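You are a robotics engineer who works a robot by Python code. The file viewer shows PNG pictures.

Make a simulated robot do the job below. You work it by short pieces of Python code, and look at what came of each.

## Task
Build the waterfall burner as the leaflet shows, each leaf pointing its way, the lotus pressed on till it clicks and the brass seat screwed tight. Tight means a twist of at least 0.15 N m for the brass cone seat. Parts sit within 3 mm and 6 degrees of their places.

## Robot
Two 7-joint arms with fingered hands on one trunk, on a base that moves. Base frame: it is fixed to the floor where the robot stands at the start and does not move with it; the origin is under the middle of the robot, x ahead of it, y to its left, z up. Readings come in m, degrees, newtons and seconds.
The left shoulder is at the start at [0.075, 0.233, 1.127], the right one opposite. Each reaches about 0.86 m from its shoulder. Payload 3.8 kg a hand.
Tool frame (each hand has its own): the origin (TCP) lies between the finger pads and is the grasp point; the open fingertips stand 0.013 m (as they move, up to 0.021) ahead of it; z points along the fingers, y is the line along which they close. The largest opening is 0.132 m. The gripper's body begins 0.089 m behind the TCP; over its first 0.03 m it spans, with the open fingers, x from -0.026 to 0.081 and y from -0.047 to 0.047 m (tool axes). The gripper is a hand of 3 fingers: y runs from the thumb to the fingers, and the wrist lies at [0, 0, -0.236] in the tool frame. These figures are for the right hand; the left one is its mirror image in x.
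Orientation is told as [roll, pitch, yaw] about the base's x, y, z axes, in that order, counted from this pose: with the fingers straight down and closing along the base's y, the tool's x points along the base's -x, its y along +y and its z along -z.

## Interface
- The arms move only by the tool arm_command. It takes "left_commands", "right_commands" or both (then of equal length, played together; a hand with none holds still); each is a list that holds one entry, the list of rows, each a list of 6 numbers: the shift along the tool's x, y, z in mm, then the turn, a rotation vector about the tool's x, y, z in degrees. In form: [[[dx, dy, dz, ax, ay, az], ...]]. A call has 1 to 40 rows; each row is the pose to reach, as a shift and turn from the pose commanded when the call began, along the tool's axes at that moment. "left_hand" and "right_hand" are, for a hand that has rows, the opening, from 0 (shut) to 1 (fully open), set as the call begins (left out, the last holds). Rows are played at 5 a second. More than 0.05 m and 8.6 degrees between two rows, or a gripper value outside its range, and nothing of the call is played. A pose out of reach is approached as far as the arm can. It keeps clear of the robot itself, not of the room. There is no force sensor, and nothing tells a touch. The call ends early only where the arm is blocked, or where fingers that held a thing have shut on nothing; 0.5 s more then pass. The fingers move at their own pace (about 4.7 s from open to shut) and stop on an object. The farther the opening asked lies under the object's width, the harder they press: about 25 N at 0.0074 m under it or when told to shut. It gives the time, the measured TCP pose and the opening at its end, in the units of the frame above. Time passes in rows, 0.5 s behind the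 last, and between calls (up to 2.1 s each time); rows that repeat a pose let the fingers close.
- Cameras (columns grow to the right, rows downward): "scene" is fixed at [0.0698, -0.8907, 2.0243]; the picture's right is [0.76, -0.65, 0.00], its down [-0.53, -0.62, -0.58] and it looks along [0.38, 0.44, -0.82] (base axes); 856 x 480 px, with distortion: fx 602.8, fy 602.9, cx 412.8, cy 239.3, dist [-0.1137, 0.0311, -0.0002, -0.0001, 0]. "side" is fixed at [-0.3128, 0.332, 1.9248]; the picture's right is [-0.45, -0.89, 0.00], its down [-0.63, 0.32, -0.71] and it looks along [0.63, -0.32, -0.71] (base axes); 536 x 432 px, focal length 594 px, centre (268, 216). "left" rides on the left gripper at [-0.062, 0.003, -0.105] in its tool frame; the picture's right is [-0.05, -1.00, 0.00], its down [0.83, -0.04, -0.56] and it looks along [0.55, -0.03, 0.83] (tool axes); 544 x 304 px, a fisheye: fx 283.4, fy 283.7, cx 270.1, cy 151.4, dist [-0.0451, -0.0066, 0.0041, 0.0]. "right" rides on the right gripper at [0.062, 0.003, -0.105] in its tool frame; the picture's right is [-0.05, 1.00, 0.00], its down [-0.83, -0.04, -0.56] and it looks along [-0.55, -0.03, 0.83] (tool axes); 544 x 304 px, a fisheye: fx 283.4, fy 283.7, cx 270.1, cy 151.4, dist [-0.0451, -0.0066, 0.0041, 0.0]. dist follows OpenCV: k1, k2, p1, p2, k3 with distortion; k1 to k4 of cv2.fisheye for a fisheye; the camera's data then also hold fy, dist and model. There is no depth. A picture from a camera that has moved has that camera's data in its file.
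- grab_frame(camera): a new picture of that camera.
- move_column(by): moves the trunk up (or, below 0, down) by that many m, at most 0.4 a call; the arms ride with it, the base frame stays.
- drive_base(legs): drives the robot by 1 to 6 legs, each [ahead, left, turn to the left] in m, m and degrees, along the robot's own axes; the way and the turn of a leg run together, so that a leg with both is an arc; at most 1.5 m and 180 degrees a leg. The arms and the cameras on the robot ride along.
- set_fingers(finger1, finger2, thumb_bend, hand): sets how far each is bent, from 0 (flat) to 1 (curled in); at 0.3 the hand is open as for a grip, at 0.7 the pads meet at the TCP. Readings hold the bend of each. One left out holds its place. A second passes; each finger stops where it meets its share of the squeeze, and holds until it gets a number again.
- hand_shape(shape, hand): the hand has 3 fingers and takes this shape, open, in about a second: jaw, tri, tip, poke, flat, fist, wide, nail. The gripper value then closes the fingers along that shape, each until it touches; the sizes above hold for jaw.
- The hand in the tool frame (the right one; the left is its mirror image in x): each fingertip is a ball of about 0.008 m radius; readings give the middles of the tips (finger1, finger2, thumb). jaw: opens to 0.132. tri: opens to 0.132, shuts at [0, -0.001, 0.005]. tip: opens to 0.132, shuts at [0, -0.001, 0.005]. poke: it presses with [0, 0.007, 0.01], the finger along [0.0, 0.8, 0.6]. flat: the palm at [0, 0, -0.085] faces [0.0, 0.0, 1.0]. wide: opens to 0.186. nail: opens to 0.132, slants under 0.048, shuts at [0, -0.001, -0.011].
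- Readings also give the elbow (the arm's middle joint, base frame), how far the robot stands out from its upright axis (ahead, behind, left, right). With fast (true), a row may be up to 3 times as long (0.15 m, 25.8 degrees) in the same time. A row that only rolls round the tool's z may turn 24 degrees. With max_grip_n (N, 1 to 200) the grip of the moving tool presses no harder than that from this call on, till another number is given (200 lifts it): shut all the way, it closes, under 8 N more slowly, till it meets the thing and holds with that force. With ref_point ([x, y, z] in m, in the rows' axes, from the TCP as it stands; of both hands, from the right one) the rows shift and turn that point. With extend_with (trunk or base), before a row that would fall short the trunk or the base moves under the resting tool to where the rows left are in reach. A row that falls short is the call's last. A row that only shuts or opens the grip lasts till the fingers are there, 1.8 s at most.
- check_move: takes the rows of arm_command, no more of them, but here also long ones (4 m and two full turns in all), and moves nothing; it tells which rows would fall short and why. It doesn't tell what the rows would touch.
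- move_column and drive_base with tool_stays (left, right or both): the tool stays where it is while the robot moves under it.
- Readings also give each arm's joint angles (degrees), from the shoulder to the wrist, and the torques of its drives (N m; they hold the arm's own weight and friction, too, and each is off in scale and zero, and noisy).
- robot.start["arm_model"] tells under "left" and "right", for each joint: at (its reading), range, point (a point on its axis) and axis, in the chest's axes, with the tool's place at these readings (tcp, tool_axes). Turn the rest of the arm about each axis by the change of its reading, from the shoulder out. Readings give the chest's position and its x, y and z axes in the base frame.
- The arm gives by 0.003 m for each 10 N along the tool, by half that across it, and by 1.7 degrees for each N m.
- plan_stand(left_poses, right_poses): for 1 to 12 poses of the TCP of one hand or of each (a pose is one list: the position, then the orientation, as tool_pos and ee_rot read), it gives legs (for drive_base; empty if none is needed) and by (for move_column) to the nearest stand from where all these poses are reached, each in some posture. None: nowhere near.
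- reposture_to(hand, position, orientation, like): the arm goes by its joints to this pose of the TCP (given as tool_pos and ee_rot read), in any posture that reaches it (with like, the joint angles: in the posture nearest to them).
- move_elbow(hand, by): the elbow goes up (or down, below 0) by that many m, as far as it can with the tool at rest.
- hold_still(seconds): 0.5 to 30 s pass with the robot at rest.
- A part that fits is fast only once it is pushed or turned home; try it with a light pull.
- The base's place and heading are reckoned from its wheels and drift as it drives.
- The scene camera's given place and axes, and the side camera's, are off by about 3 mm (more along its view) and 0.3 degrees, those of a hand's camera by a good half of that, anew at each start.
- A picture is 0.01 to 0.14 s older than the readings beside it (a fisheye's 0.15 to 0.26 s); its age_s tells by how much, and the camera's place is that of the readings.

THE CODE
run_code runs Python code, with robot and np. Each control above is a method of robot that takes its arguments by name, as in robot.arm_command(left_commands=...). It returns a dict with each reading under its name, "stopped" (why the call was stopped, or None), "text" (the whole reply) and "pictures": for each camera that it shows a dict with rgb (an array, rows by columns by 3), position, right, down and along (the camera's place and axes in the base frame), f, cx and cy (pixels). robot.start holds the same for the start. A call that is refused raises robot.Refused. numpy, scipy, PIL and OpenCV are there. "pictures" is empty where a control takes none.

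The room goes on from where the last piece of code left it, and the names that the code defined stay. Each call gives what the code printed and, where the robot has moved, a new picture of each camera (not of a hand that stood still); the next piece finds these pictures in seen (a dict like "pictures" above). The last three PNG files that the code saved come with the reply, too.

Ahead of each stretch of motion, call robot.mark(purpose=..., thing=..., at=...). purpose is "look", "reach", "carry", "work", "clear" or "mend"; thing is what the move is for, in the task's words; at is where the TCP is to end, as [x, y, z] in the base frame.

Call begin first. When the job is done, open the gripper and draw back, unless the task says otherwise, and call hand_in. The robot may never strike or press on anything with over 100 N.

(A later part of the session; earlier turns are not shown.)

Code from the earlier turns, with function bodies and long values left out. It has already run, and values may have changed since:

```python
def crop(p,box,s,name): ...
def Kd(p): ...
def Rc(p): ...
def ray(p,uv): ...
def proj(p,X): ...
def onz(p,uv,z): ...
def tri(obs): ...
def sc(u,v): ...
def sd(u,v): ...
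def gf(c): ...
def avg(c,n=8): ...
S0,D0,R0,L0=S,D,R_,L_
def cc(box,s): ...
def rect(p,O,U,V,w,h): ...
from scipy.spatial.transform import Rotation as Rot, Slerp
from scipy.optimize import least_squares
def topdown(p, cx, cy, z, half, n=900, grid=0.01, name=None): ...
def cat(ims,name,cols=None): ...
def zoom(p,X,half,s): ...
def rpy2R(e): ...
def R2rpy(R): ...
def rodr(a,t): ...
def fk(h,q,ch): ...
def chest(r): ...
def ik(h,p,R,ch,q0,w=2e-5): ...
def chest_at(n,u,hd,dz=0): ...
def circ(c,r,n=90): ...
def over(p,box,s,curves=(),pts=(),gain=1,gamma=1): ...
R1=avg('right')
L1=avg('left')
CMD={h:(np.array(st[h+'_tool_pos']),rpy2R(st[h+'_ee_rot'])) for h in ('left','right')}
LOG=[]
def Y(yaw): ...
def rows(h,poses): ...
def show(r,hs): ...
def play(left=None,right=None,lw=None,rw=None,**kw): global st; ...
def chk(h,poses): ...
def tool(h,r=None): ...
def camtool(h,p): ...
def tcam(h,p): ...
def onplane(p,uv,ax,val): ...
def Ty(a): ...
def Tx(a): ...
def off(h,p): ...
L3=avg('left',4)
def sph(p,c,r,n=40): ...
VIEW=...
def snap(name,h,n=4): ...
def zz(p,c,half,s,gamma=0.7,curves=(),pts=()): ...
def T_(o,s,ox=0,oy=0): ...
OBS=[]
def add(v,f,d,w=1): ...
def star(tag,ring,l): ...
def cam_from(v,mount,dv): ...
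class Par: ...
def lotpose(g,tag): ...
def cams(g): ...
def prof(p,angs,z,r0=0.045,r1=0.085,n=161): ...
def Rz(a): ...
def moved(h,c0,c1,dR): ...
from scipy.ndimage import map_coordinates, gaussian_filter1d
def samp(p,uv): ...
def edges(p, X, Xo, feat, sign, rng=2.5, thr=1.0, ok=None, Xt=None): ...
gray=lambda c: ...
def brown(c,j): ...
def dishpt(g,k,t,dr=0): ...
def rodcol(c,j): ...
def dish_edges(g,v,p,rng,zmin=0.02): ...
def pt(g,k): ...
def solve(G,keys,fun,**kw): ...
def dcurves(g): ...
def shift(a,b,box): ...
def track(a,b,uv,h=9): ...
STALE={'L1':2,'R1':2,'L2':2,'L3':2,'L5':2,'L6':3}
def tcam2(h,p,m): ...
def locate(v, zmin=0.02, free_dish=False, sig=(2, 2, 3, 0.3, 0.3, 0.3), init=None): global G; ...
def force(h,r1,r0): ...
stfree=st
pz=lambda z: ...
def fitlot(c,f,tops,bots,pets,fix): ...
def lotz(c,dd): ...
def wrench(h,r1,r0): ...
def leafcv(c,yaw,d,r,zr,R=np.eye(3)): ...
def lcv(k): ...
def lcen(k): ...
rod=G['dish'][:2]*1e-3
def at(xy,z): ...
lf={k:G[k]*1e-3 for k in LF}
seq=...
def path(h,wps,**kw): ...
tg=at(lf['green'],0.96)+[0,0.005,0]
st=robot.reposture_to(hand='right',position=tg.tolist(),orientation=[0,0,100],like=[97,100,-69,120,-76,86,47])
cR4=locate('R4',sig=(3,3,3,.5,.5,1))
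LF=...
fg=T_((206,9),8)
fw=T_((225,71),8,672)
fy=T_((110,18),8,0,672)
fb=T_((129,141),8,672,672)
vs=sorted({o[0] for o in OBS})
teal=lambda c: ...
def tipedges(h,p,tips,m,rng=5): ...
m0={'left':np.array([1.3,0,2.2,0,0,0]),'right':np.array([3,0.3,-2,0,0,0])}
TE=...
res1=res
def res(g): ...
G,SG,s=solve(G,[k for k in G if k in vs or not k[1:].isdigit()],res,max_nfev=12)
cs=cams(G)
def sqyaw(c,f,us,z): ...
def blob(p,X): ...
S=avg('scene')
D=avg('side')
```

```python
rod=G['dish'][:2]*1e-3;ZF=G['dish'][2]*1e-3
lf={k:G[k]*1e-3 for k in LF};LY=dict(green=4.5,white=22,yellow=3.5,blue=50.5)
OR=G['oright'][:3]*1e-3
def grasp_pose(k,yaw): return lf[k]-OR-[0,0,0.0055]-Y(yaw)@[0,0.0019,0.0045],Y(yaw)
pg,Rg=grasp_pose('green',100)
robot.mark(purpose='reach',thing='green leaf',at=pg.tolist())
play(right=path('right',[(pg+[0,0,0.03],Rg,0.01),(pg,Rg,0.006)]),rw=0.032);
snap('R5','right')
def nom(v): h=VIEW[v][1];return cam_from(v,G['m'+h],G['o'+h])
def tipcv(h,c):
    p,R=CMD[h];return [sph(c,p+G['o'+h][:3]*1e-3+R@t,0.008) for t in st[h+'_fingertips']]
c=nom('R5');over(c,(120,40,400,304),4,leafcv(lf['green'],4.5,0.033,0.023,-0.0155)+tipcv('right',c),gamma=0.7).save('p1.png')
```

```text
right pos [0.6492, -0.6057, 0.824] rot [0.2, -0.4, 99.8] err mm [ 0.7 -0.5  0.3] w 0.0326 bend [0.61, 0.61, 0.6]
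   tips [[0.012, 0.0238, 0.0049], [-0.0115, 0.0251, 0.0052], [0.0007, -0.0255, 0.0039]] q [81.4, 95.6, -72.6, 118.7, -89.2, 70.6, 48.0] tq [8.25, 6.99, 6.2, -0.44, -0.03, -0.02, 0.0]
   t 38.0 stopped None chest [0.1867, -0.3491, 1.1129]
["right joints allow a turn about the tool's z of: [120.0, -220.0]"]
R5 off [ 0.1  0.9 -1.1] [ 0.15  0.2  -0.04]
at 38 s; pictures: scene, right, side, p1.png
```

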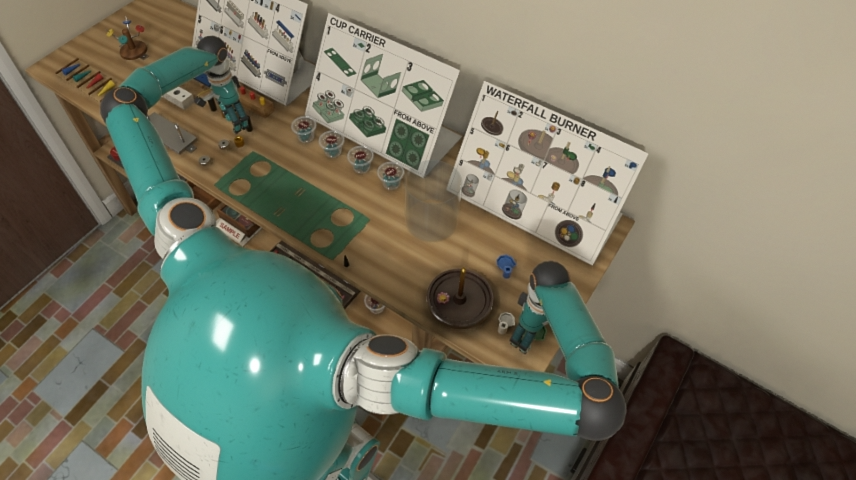

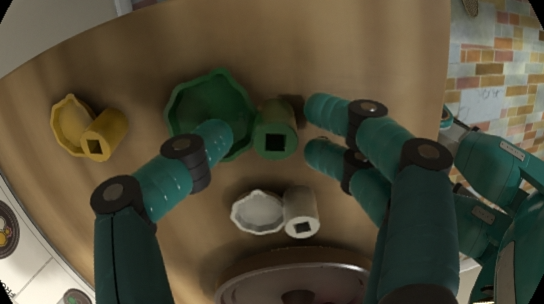

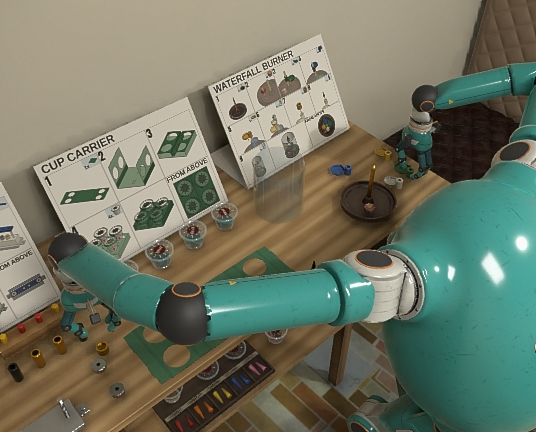

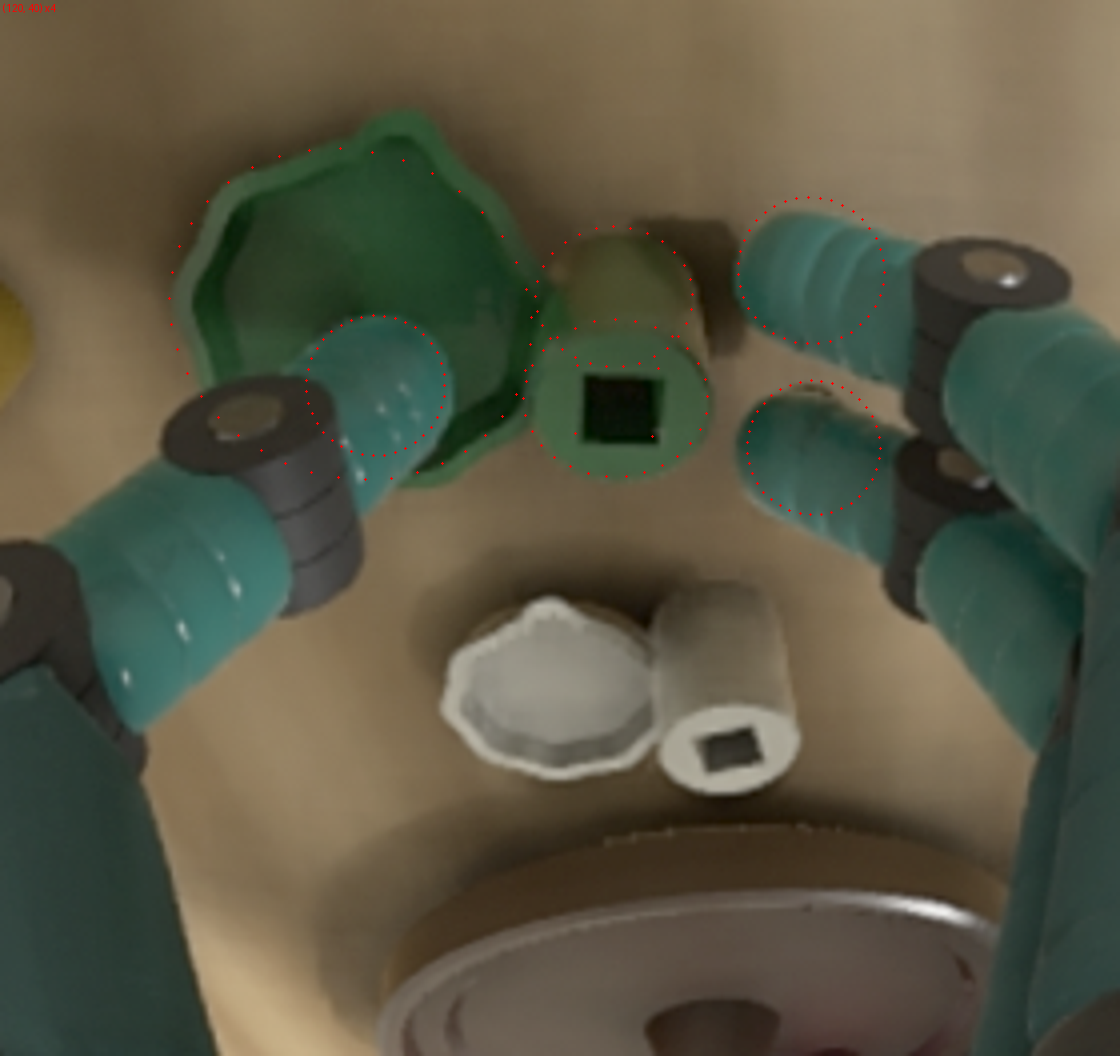

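```python
p,R=CMD['right'];p=p+[0,0,-0.0013]+R@[0.0004,0.0003,0]
robot.mark(purpose='reach',thing='green leaf',at=p.tolist())
play(right=[(p,R)]*5,rw=0,max_grip_n=10);
snap('R6','right');c=nom('R6');over(c,(120,40,400,304),4,leafcv(lf['green'],4.5,0.033,0.023,-0.0155)+tipcv('right',c),gamma=0.7).save('p1.png')
```

```text
right pos [0.649, -0.6052, 0.8233] rot [0.1, -0.4, 99.8] err mm [0.7 0.4 0.9] w 0.0127 bend [0.67, 0.66, 0.67]
   tips [[0.0117, 0.0144, 0.0051], [-0.0113, 0.0152, 0.0045], [0.0001, -0.0133, 0.0044]] q [81.3, 95.6, -72.7, 118.7, -89.3, 70.5, 48.0] tq [8.07, 7.19, 6.23, -0.37, -0.02, -0.08, 0.01]
   t 39.5 stopped None chest [0.1868, -0.3491, 1.1128]
["right joints allow a turn about the tool's z of: [120.0, -220.0]"]
R6 off [ 1.1  0.2 -0.6] [ 0.25  0.1  -0.05]
at 39 s; pictures: scene, right, side, p1.png
```

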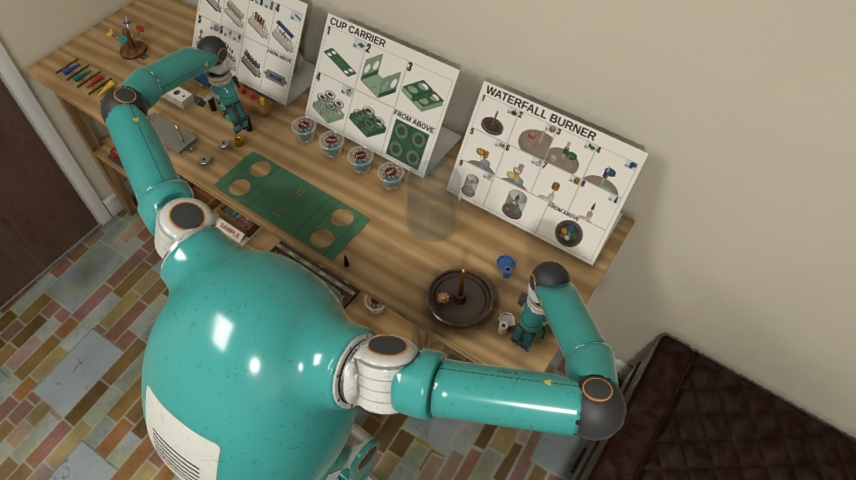

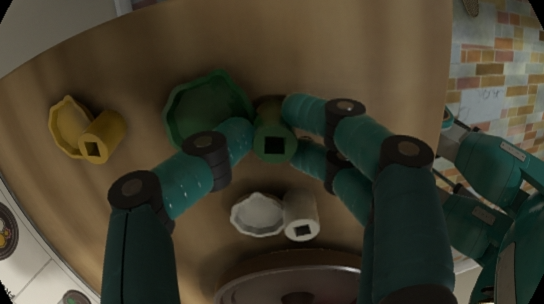

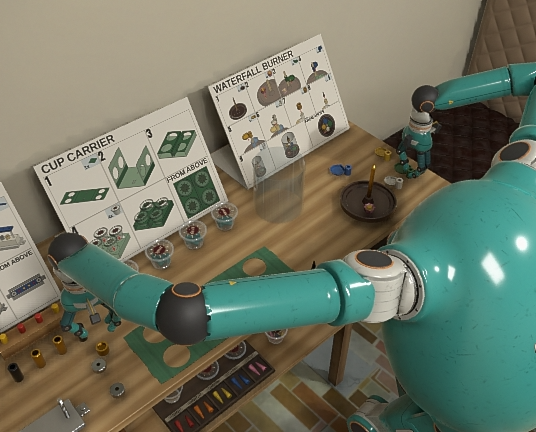

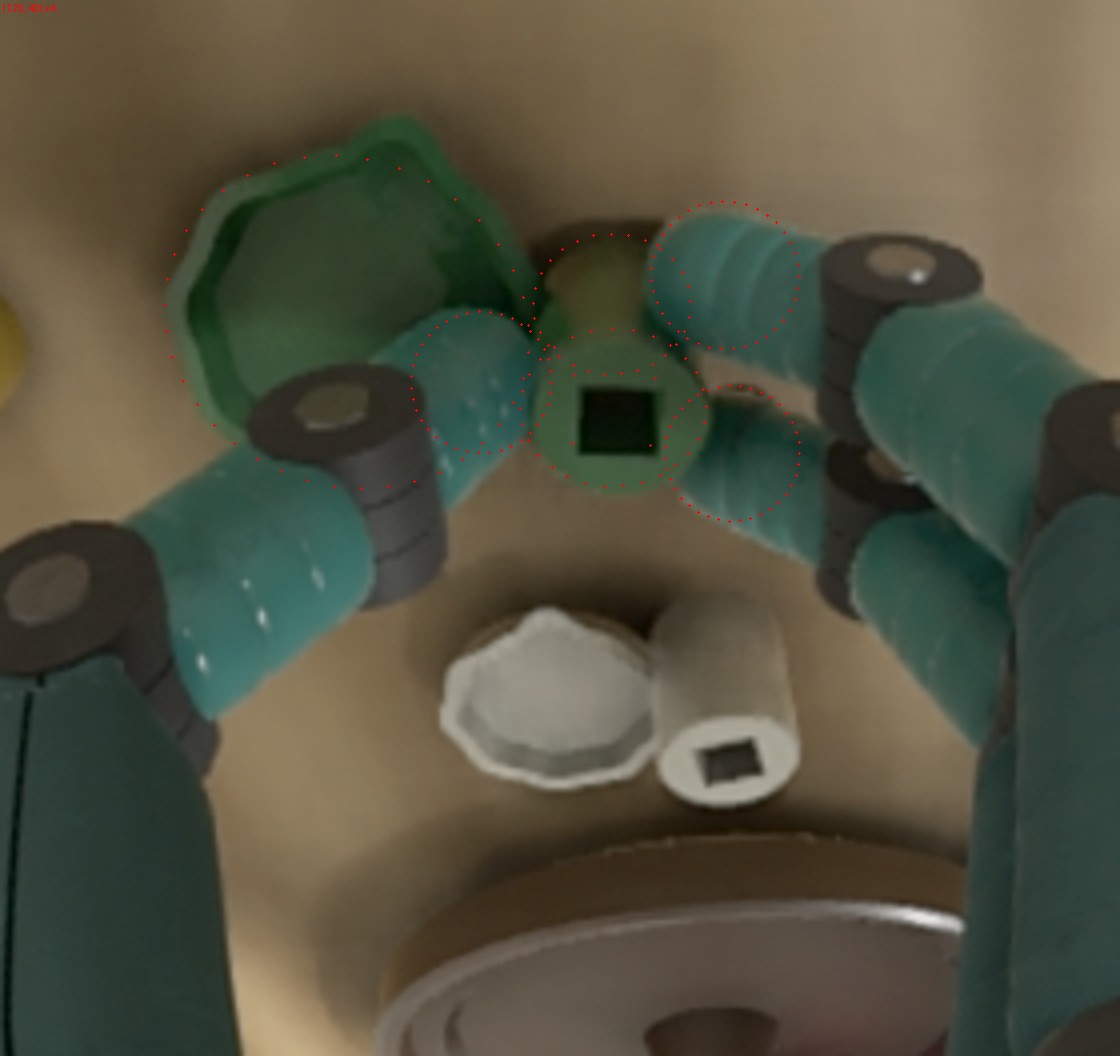

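```python
DY=14.3;TY=dict(green=DY-90,blue=DY,yellow=DY+90,white=DY+180)
def carry(k,w=8.3):
    p,R=CMD['right'];da=TY[k]-LY[k];tg=moved('right',lf[k]-OR,at(rod,0.993)-OR,Rz(da))
    mid=p+(tg[0]-p)*0.6;mid[2]=0.985
    wp=[(p+[0,0,0.03],Rz(da*0.04)@R,0.015),(mid,Rz(da*0.62)@R,0.035),(tg[0],tg[1],0.03)]
    robot.mark(purpose='carry',thing=k+' leaf',at=tg[0].tolist())
    play(right=path('right',wp,w=w))
carry('green')
snap('R7','right');c7=locate('R7',sig=(1.5,1.5,1.5,.2,.2,.4))
over(c7,(130,0,400,230),5,dcurves(G)+leafcv(at(rod,0.993),TY['green'],0.033,0.023,-0.0155),pts=[at(rod,0.9435)],gamma=0.7).save('p1.png')
```

```text
right pos [0.6029, -0.4365, 0.9904] rot [-0.2, 0.0, 19.9] err mm [ 0.1 -1.1  0.6] w 0.0119 bend [0.67, 0.66, 0.67]
   tips [[0.0119, 0.0135, 0.0038], [-0.0113, 0.0152, 0.0045], [0.0001, -0.0133, 0.0044]] q [110.0, 75.2, -66.2, 121.4, -73.3, 94.5, 157.0] tq [11.44, 3.01, 6.02, -1.87, -0.03, -0.01, -0.05]
   t 43.0 stopped None chest [0.1856, -0.3489, 1.1134]
["right joints allow a turn about the tool's z of: [10.0, -330.0]"]
R7 off [ 1.  -0.3  0.3] [-0.05  0.01  0.04]
R7 dev [ 1.34 -0.59 -1.14 -0.01  0.05 -0.  ] sd [0.61 0.56 0.22 0.17 0.19 0.4 ] n 110 med 0.1
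at 43 s; pictures: scene, right, side, p1.png
```

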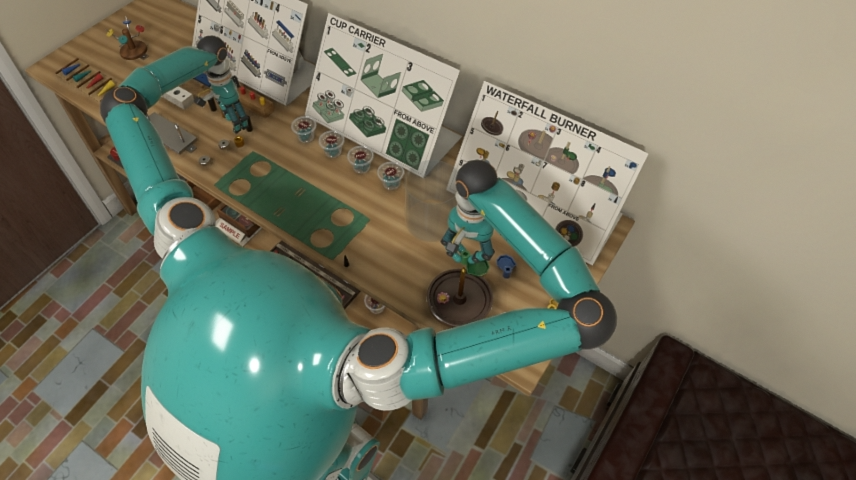

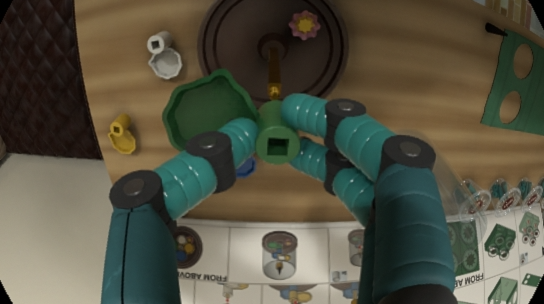

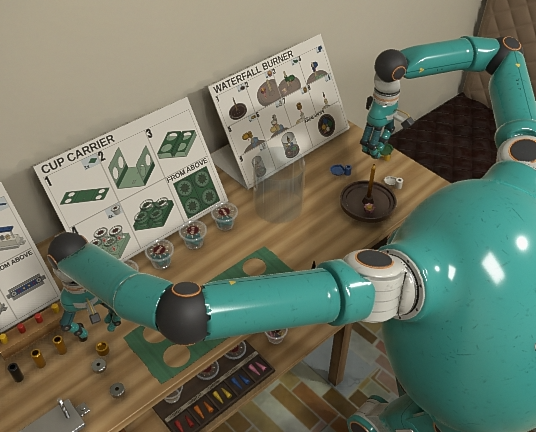

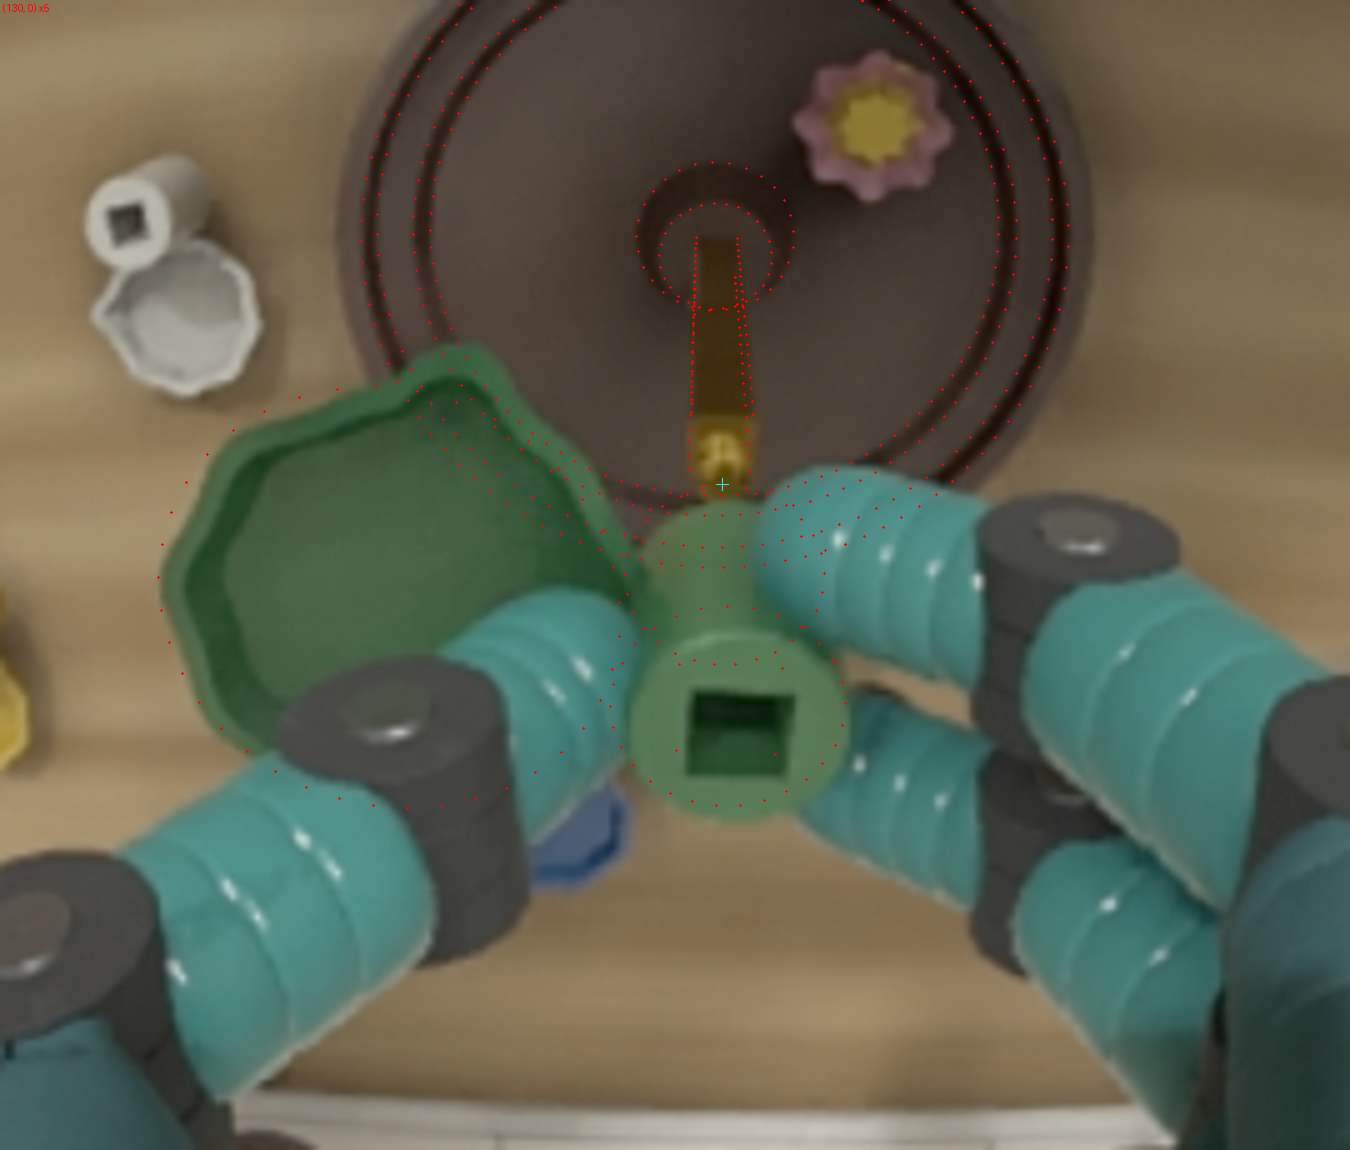

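```python
FEAT=dict(green=lambda c:np.minimum(c[...,1]-c[...,0],c[...,1]-c[...,2]),blue=lambda c:np.minimum(c[...,2]-c[...,0],1.5*(c[...,2]-c[...,1])),yellow=lambda c:np.minimum(c[...,0],c[...,1])-1.3*c[...,2],white=lambda c:c.min(-1))
HH=0.025;HR=0.010;HS=0.0043
def hubmodel(va):
    # lists of (X, Xout, Xtan, kind) in the leaf frame; va: direction to the camera in that frame
    M=[]
    for i in range(4):
        t=np.linspace(-.003,.003,7);X=np.c_[HS+0*t,t,0*t]@Rz(90*i).T;M.append((X,X+Rz(90*i)[:,0]*.001,X+Rz(90*i)[:,1]*.001,'hole'))
    cr=lambda t,r,z:np.c_[r*np.cos(t),r*np.sin(t),z+0*t]
    t=va+np.radians(np.linspace(85,275,22));M.append((cr(t,HR,0),cr(t,HR+.001,0),cr(t+.02,HR,0),'top'))
    t=va+np.radians(np.linspace(-65,65,14));M.append((cr(t,HR,-HH),cr(t,HR+.001,-HH),cr(t+.02,HR,-HH),'bot'))
    return M
def pose6(x): return x[:3]*1e-3,(Rot.from_rotvec([x[3],x[4],0],degrees=True)*Rot.from_euler('z',x[5],degrees=True)).as_matrix()
def detect(c,k,M,x,rng):
    t,R=pose6(x);E=[]
    for X,Xo,Xt,kind in M:
        w=lambda A:t+A@R.T
        e=edges(c,w(X),w(Xo),gray if kind=='hole' else FEAT[k],1 if kind=='hole' else -1,rng,2.0,None,w(Xt))
        if e:E.append((X[e[0]],Xo[e[0]],Xt[e[0]],kind,e[1],e[2]))
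    return E
def fitleaf(c,k,M,x0,sig,rngs=(5,3,2,1.5)):
    x=np.array(x0,float)
    for rng in rngs:
        E=detect(c,k,M,x,rng)
        def f(y):
            t,R=pose6(y);return np.concatenate([np.sum((proj(c,t+e[0]@R.T)-e[4])*e[5],1)/0.3 for e in E]+[(y-x0)/sig])
        s=least_squares(f,x,loss='soft_l1');x=s.x
    print(k,x.round(2),np.sqrt(np.diag(np.linalg.inv(s.jac.T@s.jac))).round(2),len(s.fun),(np.median(np.abs(s.fun))*.3).round(2));return x,E
def backp(c,x,uv,z):
    t,R=pose6(x);o=R.T@(c['position']-t);v=ray(c,uv)@R;return o+v*((z-o[2])/v[:,2])[:,None]
LD=dict(green=(0.033,0.023),blue=(0.031,0.021),yellow=(0.029,0.019),white=(0.027,0.017))
def refmodel(c,k):
    w=c['position']-lf[k];va=np.arctan2(w[1],w[0])-np.radians(LY[k])
    x,E=fitleaf(c,k,hubmodel(va),np.r_[lf[k]*1e3,0,0,LY[k]],np.array([3,3,.01,.001,.001,5]))
    M=[]
    for X,Xo,Xt,kind,uv,n in E:
        d=backp(c,x,uv,X[0,2])-X;M.append((X+d,Xo+d,Xt+d,kind))
    # outline of the leaf by radial search
    t,R=pose6(x);d,r=LD[k];an=np.radians(np.arange(-150,151,3));rr=np.arange(r-.003,r+.010,0.0001)
    X=np.stack([d+rr[None]*np.cos(an)[:,None],rr[None]*np.sin(an)[:,None],-0.0155+0*rr[None]*an[:,None]],-1)
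    col=samp(c,proj(c,t+X.reshape(-1,3)@R.T).reshape(len(an),-1,2));g_=-gaussian_filter1d(FEAT[k](col),3,axis=1,order=1);j=g_.argmax(1);i=np.arange(len(an));Xe=X[i,j]
    oc=col[i,np.minimum(j+12,len(rr)-1)];ok=(g_[i,j]>0.6)&(oc[:,0]>1.1*oc[:,1])&(j>2)&(j<len(rr)-3)
    ok[1:-1]&=ok[:-2].copy()&ok[2:].copy()&(np.abs(j[2:]-2*j[1:-1]+j[:-2])<8);ok[[0,-1]]=False
    tn=np.roll(Xe,-1,0)-np.roll(Xe,1,0);out=Xe-[d,0,-0.0155];M.append((Xe[ok],(Xe+out*.05)[ok],(Xe+tn*.2)[ok],'rim'))
    return x,M
def mcv(M,x): t,R=pose6(x);return [t+m[0]@R.T for m in M]
c5=nom('R5');x0,M=refmodel(c5,'green')
x,E=fitleaf(c7,'green',M,np.r_[rod*1e3+[1.5,0.8],993,0,0,TY['green']],np.array([3,3,2,5,5,5]))
cat([zz(c5,(245,120),85,5,0.7,mcv(M,x0)),zz(c7,(245,120),85,5,0.7,mcv(M,x))],'p1.png')
t,R=pose6(x);print('bottom',(t-HH*R[:,2])*1e3,'rod',rod*1e3)
```

```text
green [ 645.27 -606.08  825.64   -0.     -0.      3.18] [0.04 0.06 0.01 0.   0.   1.05] 61 0.31
green [ 6.0354e+02 -4.3371e+02  9.9356e+02 -8.6000e-01  1.0900e+00 -7.7860e+01] [0.16 0.06 0.24 0.24 0.33 0.19] 115 0.18
bottom [ 603.06772471 -434.0874626   968.56939682] rod [ 602.04322644 -435.12642517]
at 43 s; pictures: p1.png
```

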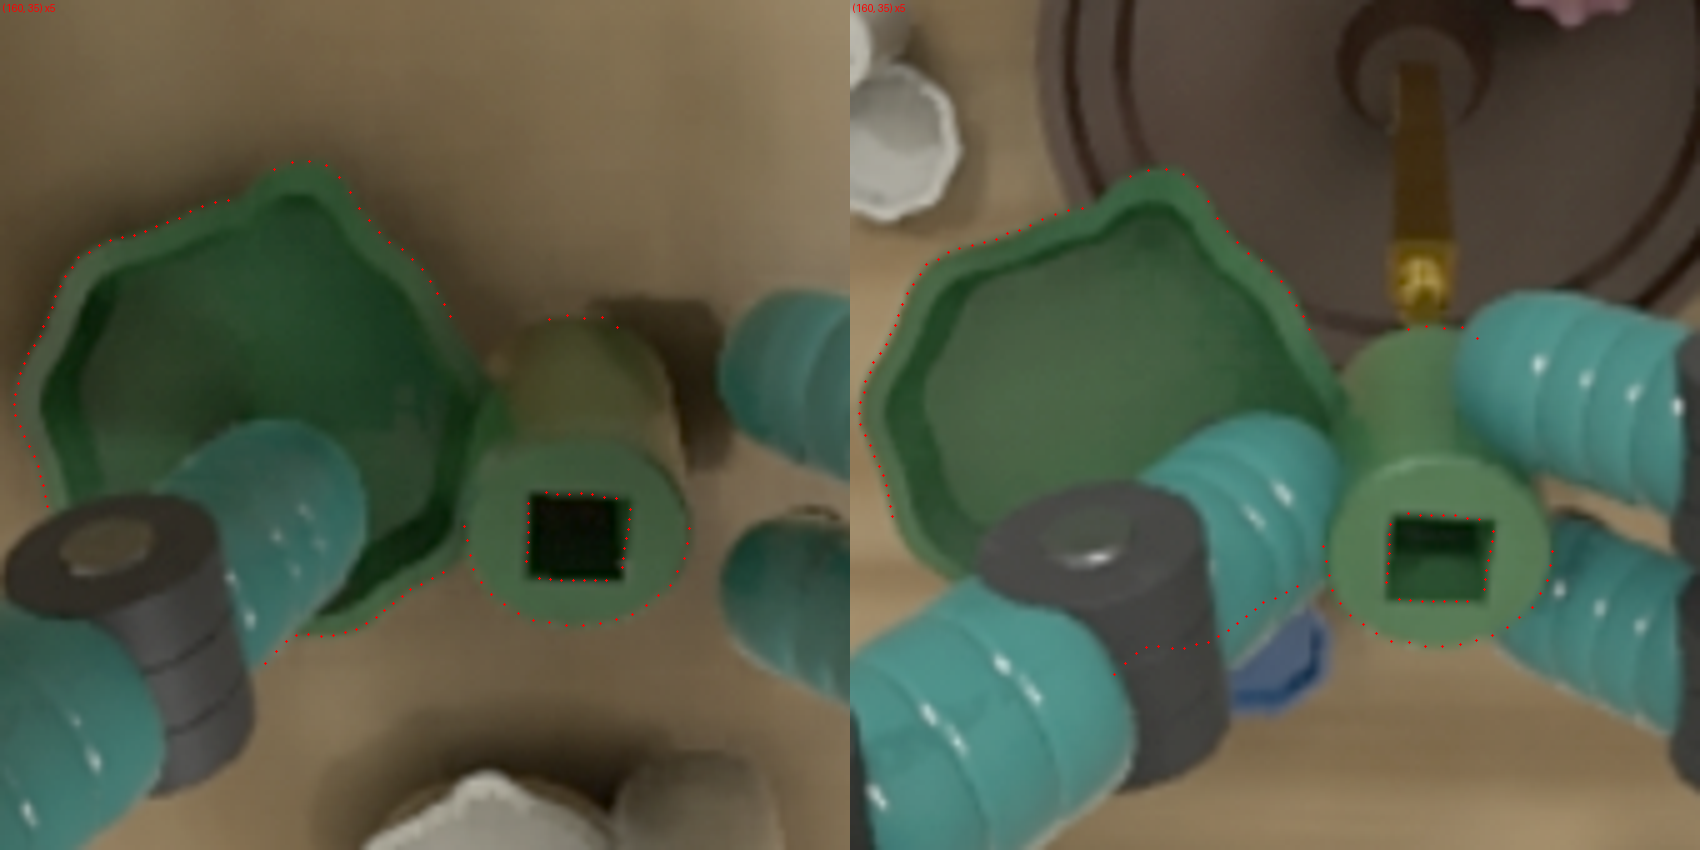

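```python
def thread(k,x,dyaw=0,zb=0.921,extra=(0,0,0)):
    global stfree,PB
    stfree=st;t,R=pose6(x);bot=t-HH*R[:,2];p,Rt=CMD['right'];dv=G[LASTV][:3]*1e-3+OR
    dR=Rz(TY[k]-x[5]+dyaw)@Rot.from_rotvec([-x[3],-x[4],0],degrees=True).as_matrix()
    p1,R1_=moved('right',bot-dv,at(rod,0)-dv+extra,dR);PB=lambda z:(p1+[0,0,z],R1_)
    robot.mark(purpose='carry',thing=k+' leaf',at=PB(zb)[0].tolist())
    play(right=path('right',[PB(0.95)+(0.009,),PB(0.933)+(0.005,),PB(zb)+(0.003,)]))
    print('F',wrench('right',st,stfree))
LASTV='R7';thread('green',x,-0.4)
snap('R8','right');c8r=locate('R8',sig=(1.5,1.5,4,.2,.2,.4),init=G['R7'])
x,E=fitleaf(c8r,'green',M,np.r_[rod*1e3,946,0,0,TY['green']],np.array([3,3,4,5,5,5]))
over(c8r,(130,0,400,230),4,dcurves(G)+mcv(M,x),gamma=0.7).save('p1.png')
```

```text
right pos [0.6011, -0.4368, 0.9431] rot [0.5, -1.0, 21.4] err mm [-0.4 -0.   0.9] w 0.0122 bend [0.67, 0.66, 0.67]
   tips [[0.0119, 0.0135, 0.0038], [-0.0113, 0.0152, 0.0045], [0.0001, -0.0133, 0.0044]] q [104.1, 75.5, -67.9, 125.1, -80.0, 89.0, 156.6] tq [11.68, 3.55, 5.95, -1.05, 0.03, -0.06, 0.02]
   t 45.6 stopped None chest [0.1858, -0.3489, 1.1132]
["right joints allow a turn about the tool's z of: [10.0, -330.0]"]
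F [ 3.37  2.84  0.44 -0.72  0.74  0.07]
R8 off [ 0.1  0.9 -0.6] [ 0.09  0.34 -0.06]
R8 dev [ 0.19 -0.05 -0.61  0.02  0.13 -0.  ] sd [0.54 0.4  0.2  0.16 0.23 0.4 ] n 96 med 0.11
green [ 6.0090e+02 -4.3480e+02  9.4661e+02  4.9000e-01 -1.2000e-01 -7.6300e+01] [0.17 0.07 0.23 0.24 0.29 0.19] 116 0.19
at 46 s; pictures: scene, right, side, p1.png
```

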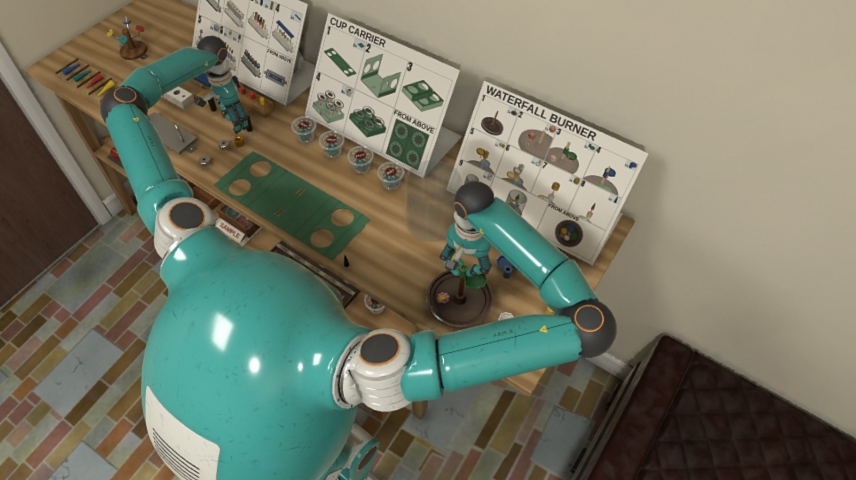

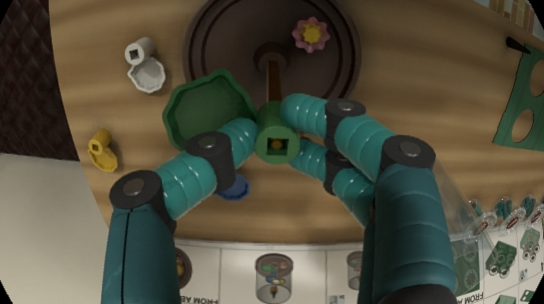

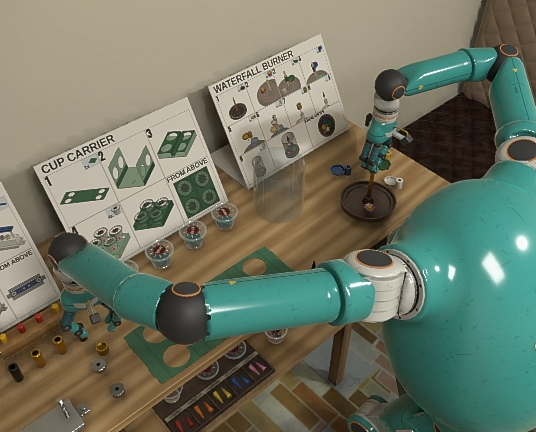

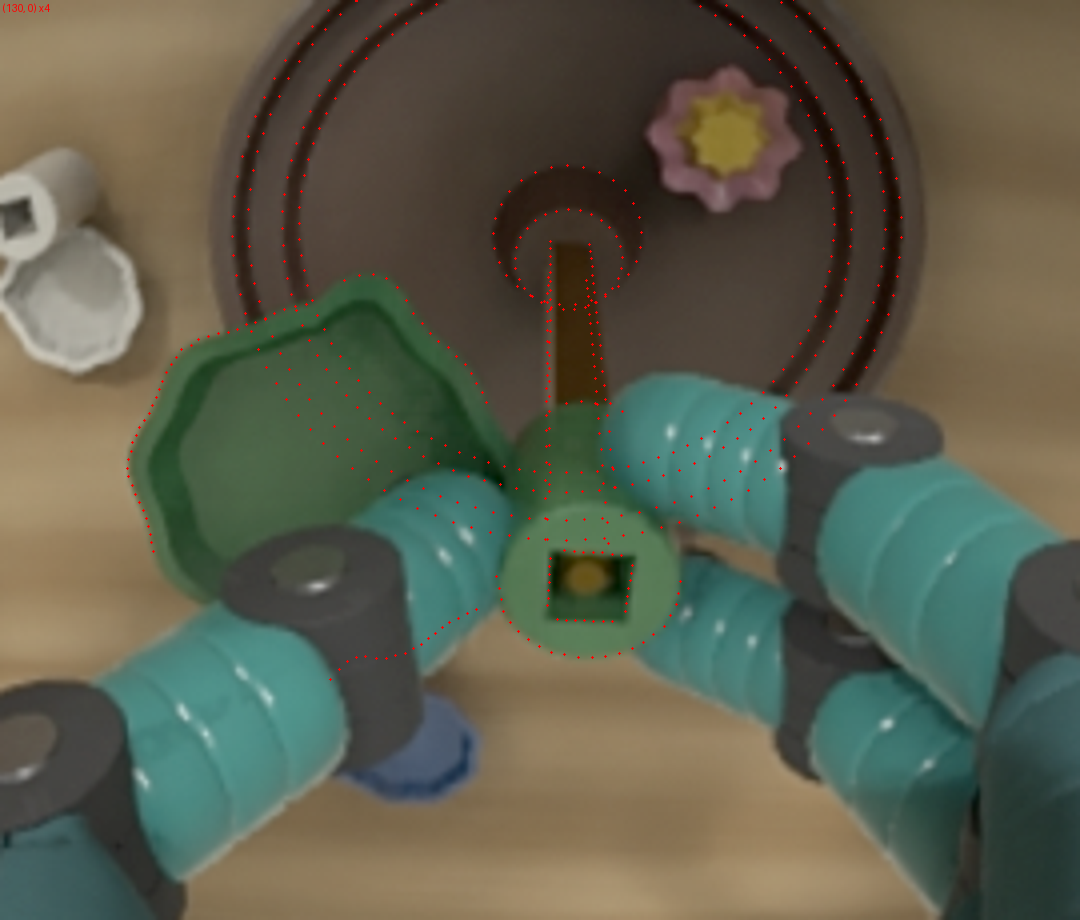

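```python
p,R=PB(0.841);p=p+[0.0004,0,0]
robot.mark(purpose='carry',thing='green leaf',at=p.tolist())
play(right=path('right',[(p,R)],v=0.011));print('F',force('right',st,stfree))
snap('R9','right');c9r=locate('R9',sig=(1.5,1.5,4,.2,.2,.4),init=G['R8'])
x,E=fitleaf(c9r,'green',M,np.r_[rod*1e3,866,0,0,TY['green']],np.array([3,3,4,5,5,5]))
```

```text
right pos [0.6008, -0.4368, 0.861] rot [0.5, -1.0, 21.4] err mm [-1.1 -0.  -1.2] w 0.0122 bend [0.67, 0.66, 0.67]
   tips [[0.0119, 0.0135, 0.0038], [-0.0113, 0.0152, 0.0045], [0.0001, -0.0133, 0.0044]] q [96.7, 73.0, -74.0, 126.0, -91.1, 81.6, 158.0] tq [11.43, 4.65, 5.96, 0.01, -0.09, -0.08, -0.02]
   t 48.1 stopped None chest [0.1855, -0.3493, 1.1126]
["right joints allow a turn about the tool's z of: [10.0, -330.0]"]
F [ 0.3 -0.1 -0.5]
R9 off [ 0.5 -0.2 -0.7] [ 0.01  0.36 -0.11]
R9 dev [ 0.23 -0.23 -1.57  0.05  0.29 -0.  ] sd [0.18 0.16 0.11 0.15 0.16 0.4 ] n 111 med 0.1
green [ 6.0087e+02 -4.3489e+02  8.6635e+02  2.4000e-01 -6.7000e-01 -7.6400e+01] [0.17 0.08 0.28 0.29 0.29 0.2 ] 98 0.2
at 48 s; pictures: scene, right, side
```

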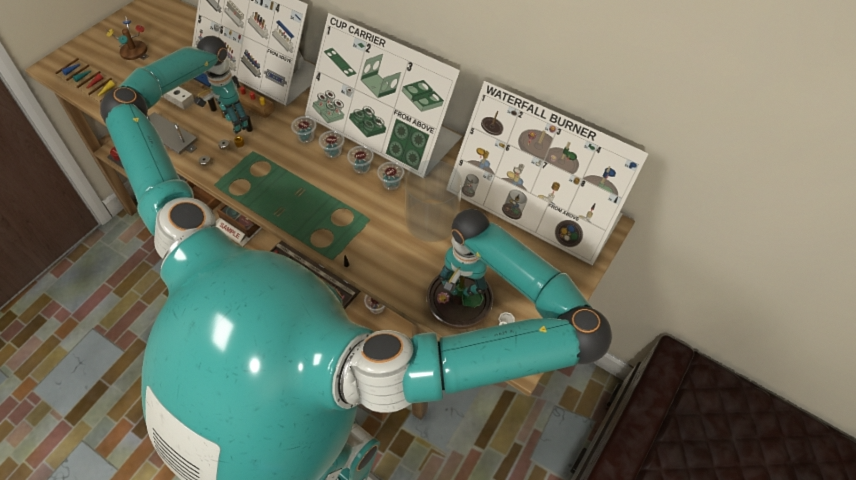

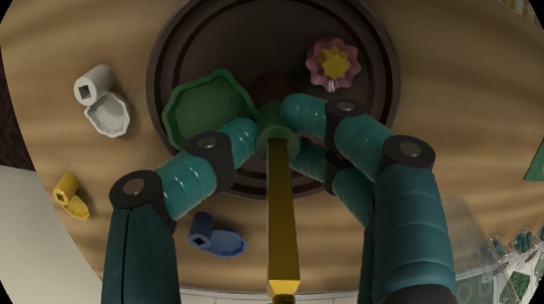

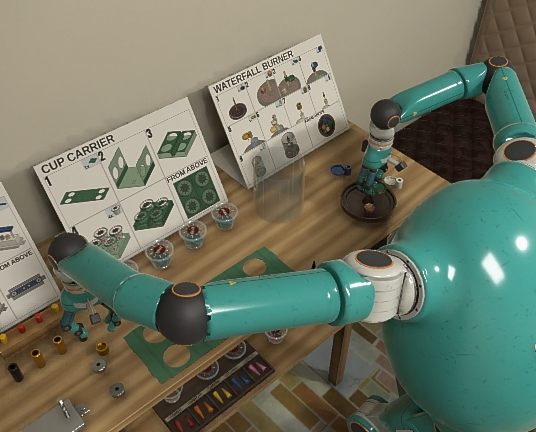

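```python
def release(k):
    p,R=CMD['right'];robot.mark(purpose='clear',thing=k+' leaf',at=at(p,0.968).tolist())
    play(right=[(p,R),(p+[0,0,0.0002],R)]+path('right',[(at(p,0.968),R)],v=0.025),rw=0.032)
release('green')
snap('R10','right');c=locate('R10',zmin=0.046,sig=(1.5,1.5,4,.2,.2,.4),init=G['R8'])
ZB=ZF+0.0175;order=['green','blue','yellow','white']
def stack(n): return sum([leafcv(at(rod,ZB+HH*(i+1)),TY[k],*LD[k],-0.0155) for i,k in enumerate(order[:n])],[])
cat([over(c,(170,0,370,160),5,stack(1),gamma=0.7),over(gf('side'),(335,150,405,230),10,gamma=0.8)],'p1.png')
```

```text
right pos [0.6021, -0.4378, 0.9686] rot [0.6, -1.0, 21.4] err mm [ 0.2 -1.   0.6] w 0.0318 bend [0.6, 0.6, 0.61]
   tips [[0.012, 0.0236, 0.0059], [-0.0119, 0.0241, 0.0058], [0.0004, -0.0245, 0.004]] q [106.6, 76.0, -65.8, 123.9, -76.6, 91.8, 156.0] tq [12.07, 3.13, 6.05, -1.77, -0.04, 0.04, 0.06]
   t 51.2 stopped None chest [0.1855, -0.3493, 1.1125]
["right joints allow a turn about the tool's z of: [10.0, -330.0]"]
R10 off [-0.5  0.5 -1.1] [-0.05  0.38 -0.13]
R10 dev [ 0.69 -0.38 -3.65  0.03  0.06 -0.  ] sd [0.52 0.48 0.18 0.17 0.18 0.4 ] n 151 med 0.11
at 51 s; pictures: scene, right, side, p1.png
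```

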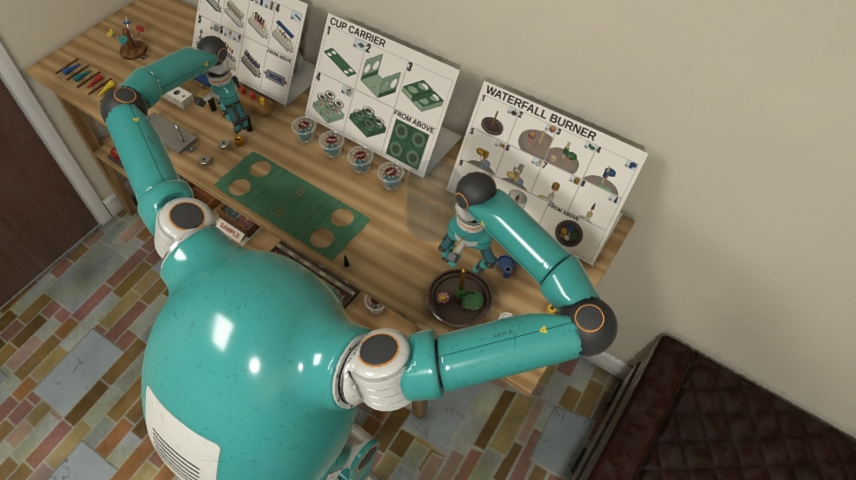

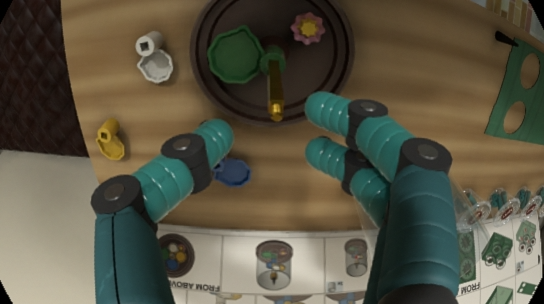

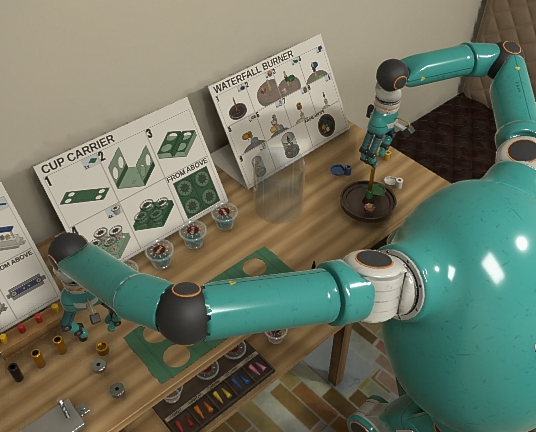

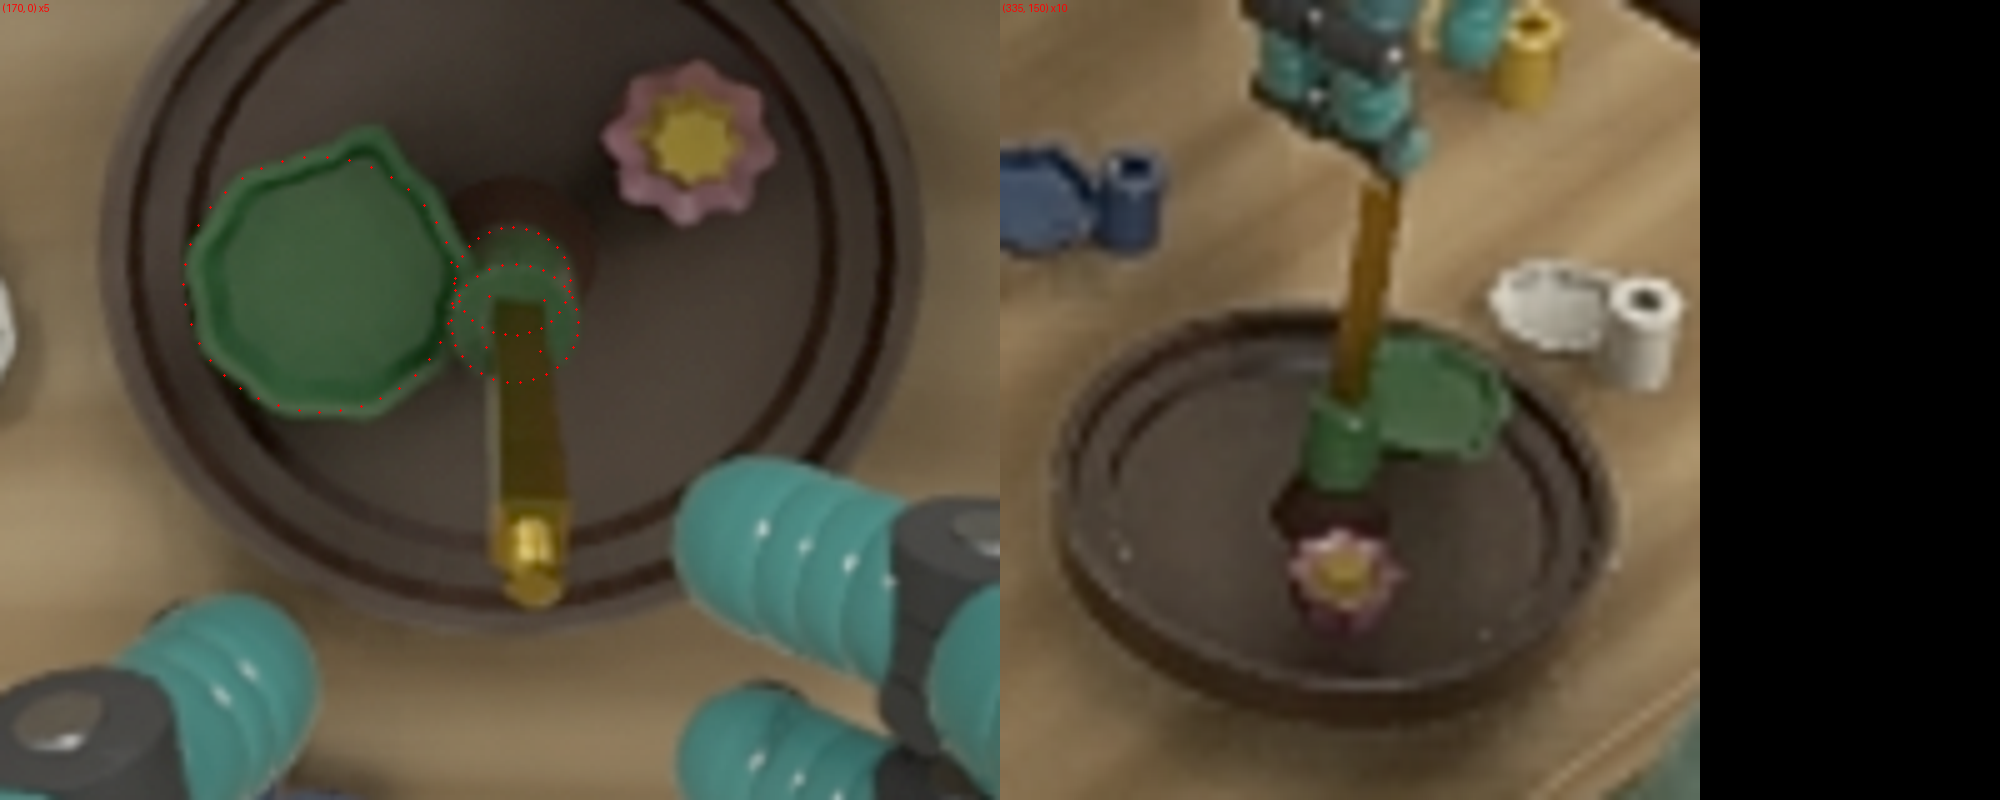

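```python
def yawof(R): return np.degrees(np.arctan2(-R[0,1],R[1,1]))%360
def reach_leaf(k,al=95,w=12):
    p,R=CMD['right'];y0=yawof(R);y1=LY[k]+al;pg,Rg=grasp_pose(k,y1);pg=pg+[0,0,-0.0008]+Rg@[0,0.0006,0]
    wp=[(at(p+(pg-p)*0.55,0.945),Y(y0+(y1-y0)*0.42),0.03),(pg+[0,0,0.035],Y(y0+(y1-y0)*0.96),0.03),(pg,Rg,0.009)]
    robot.mark(purpose='reach',thing=k+' leaf',at=pg.tolist())
    try: play(right=path('right',wp,w=w))
    except robot.Refused as e: print(e);play(right=path('right',wp,w=8.4))
reach_leaf('blue',90)
snap('R11','right');c5=nom('R11');x0,M=refmodel(c5,'blue')
zz(c5,(260,130),110,5,0.7,mcv(M,x0)+tipcv('right',c5)).save('p1.png');print(lf['blue'])
```

```text
row 3 steps farther than a row can; nothing moved
right pos [0.7384, -0.4527, 0.8227] rot [0.0, -0.1, 140.5] err mm [ 0.5  0.6 -0.2] w 0.0318 bend [0.6, 0.6, 0.61]
   tips [[0.012, 0.0236, 0.0059], [-0.0119, 0.0241, 0.0058], [0.0004, -0.0245, 0.004]] q [91.8, 65.0, -71.3, 93.8, -92.4, 82.4, 13.2] tq [14.44, 5.87, 6.79, 0.22, -0.05, -0.08, -0.01]
   t 55.7 stopped None chest [0.1862, -0.3497, 1.1116]
["right joints allow a turn about the tool's z of: [160.0, -180.0]"]
R11 off [ 0.9 -1.1 -1.1] [-0.02  0.03 -0.09]
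blue [ 734.47 -453.71  825.65   -0.     -0.     51.6 ] [0.04 0.04 0.01 0.   0.   1.  ] 62 0.25
[ 0.73646003 -0.45563965  0.82565441]
at 56 s; pictures: scene, right, side, p1.png
```

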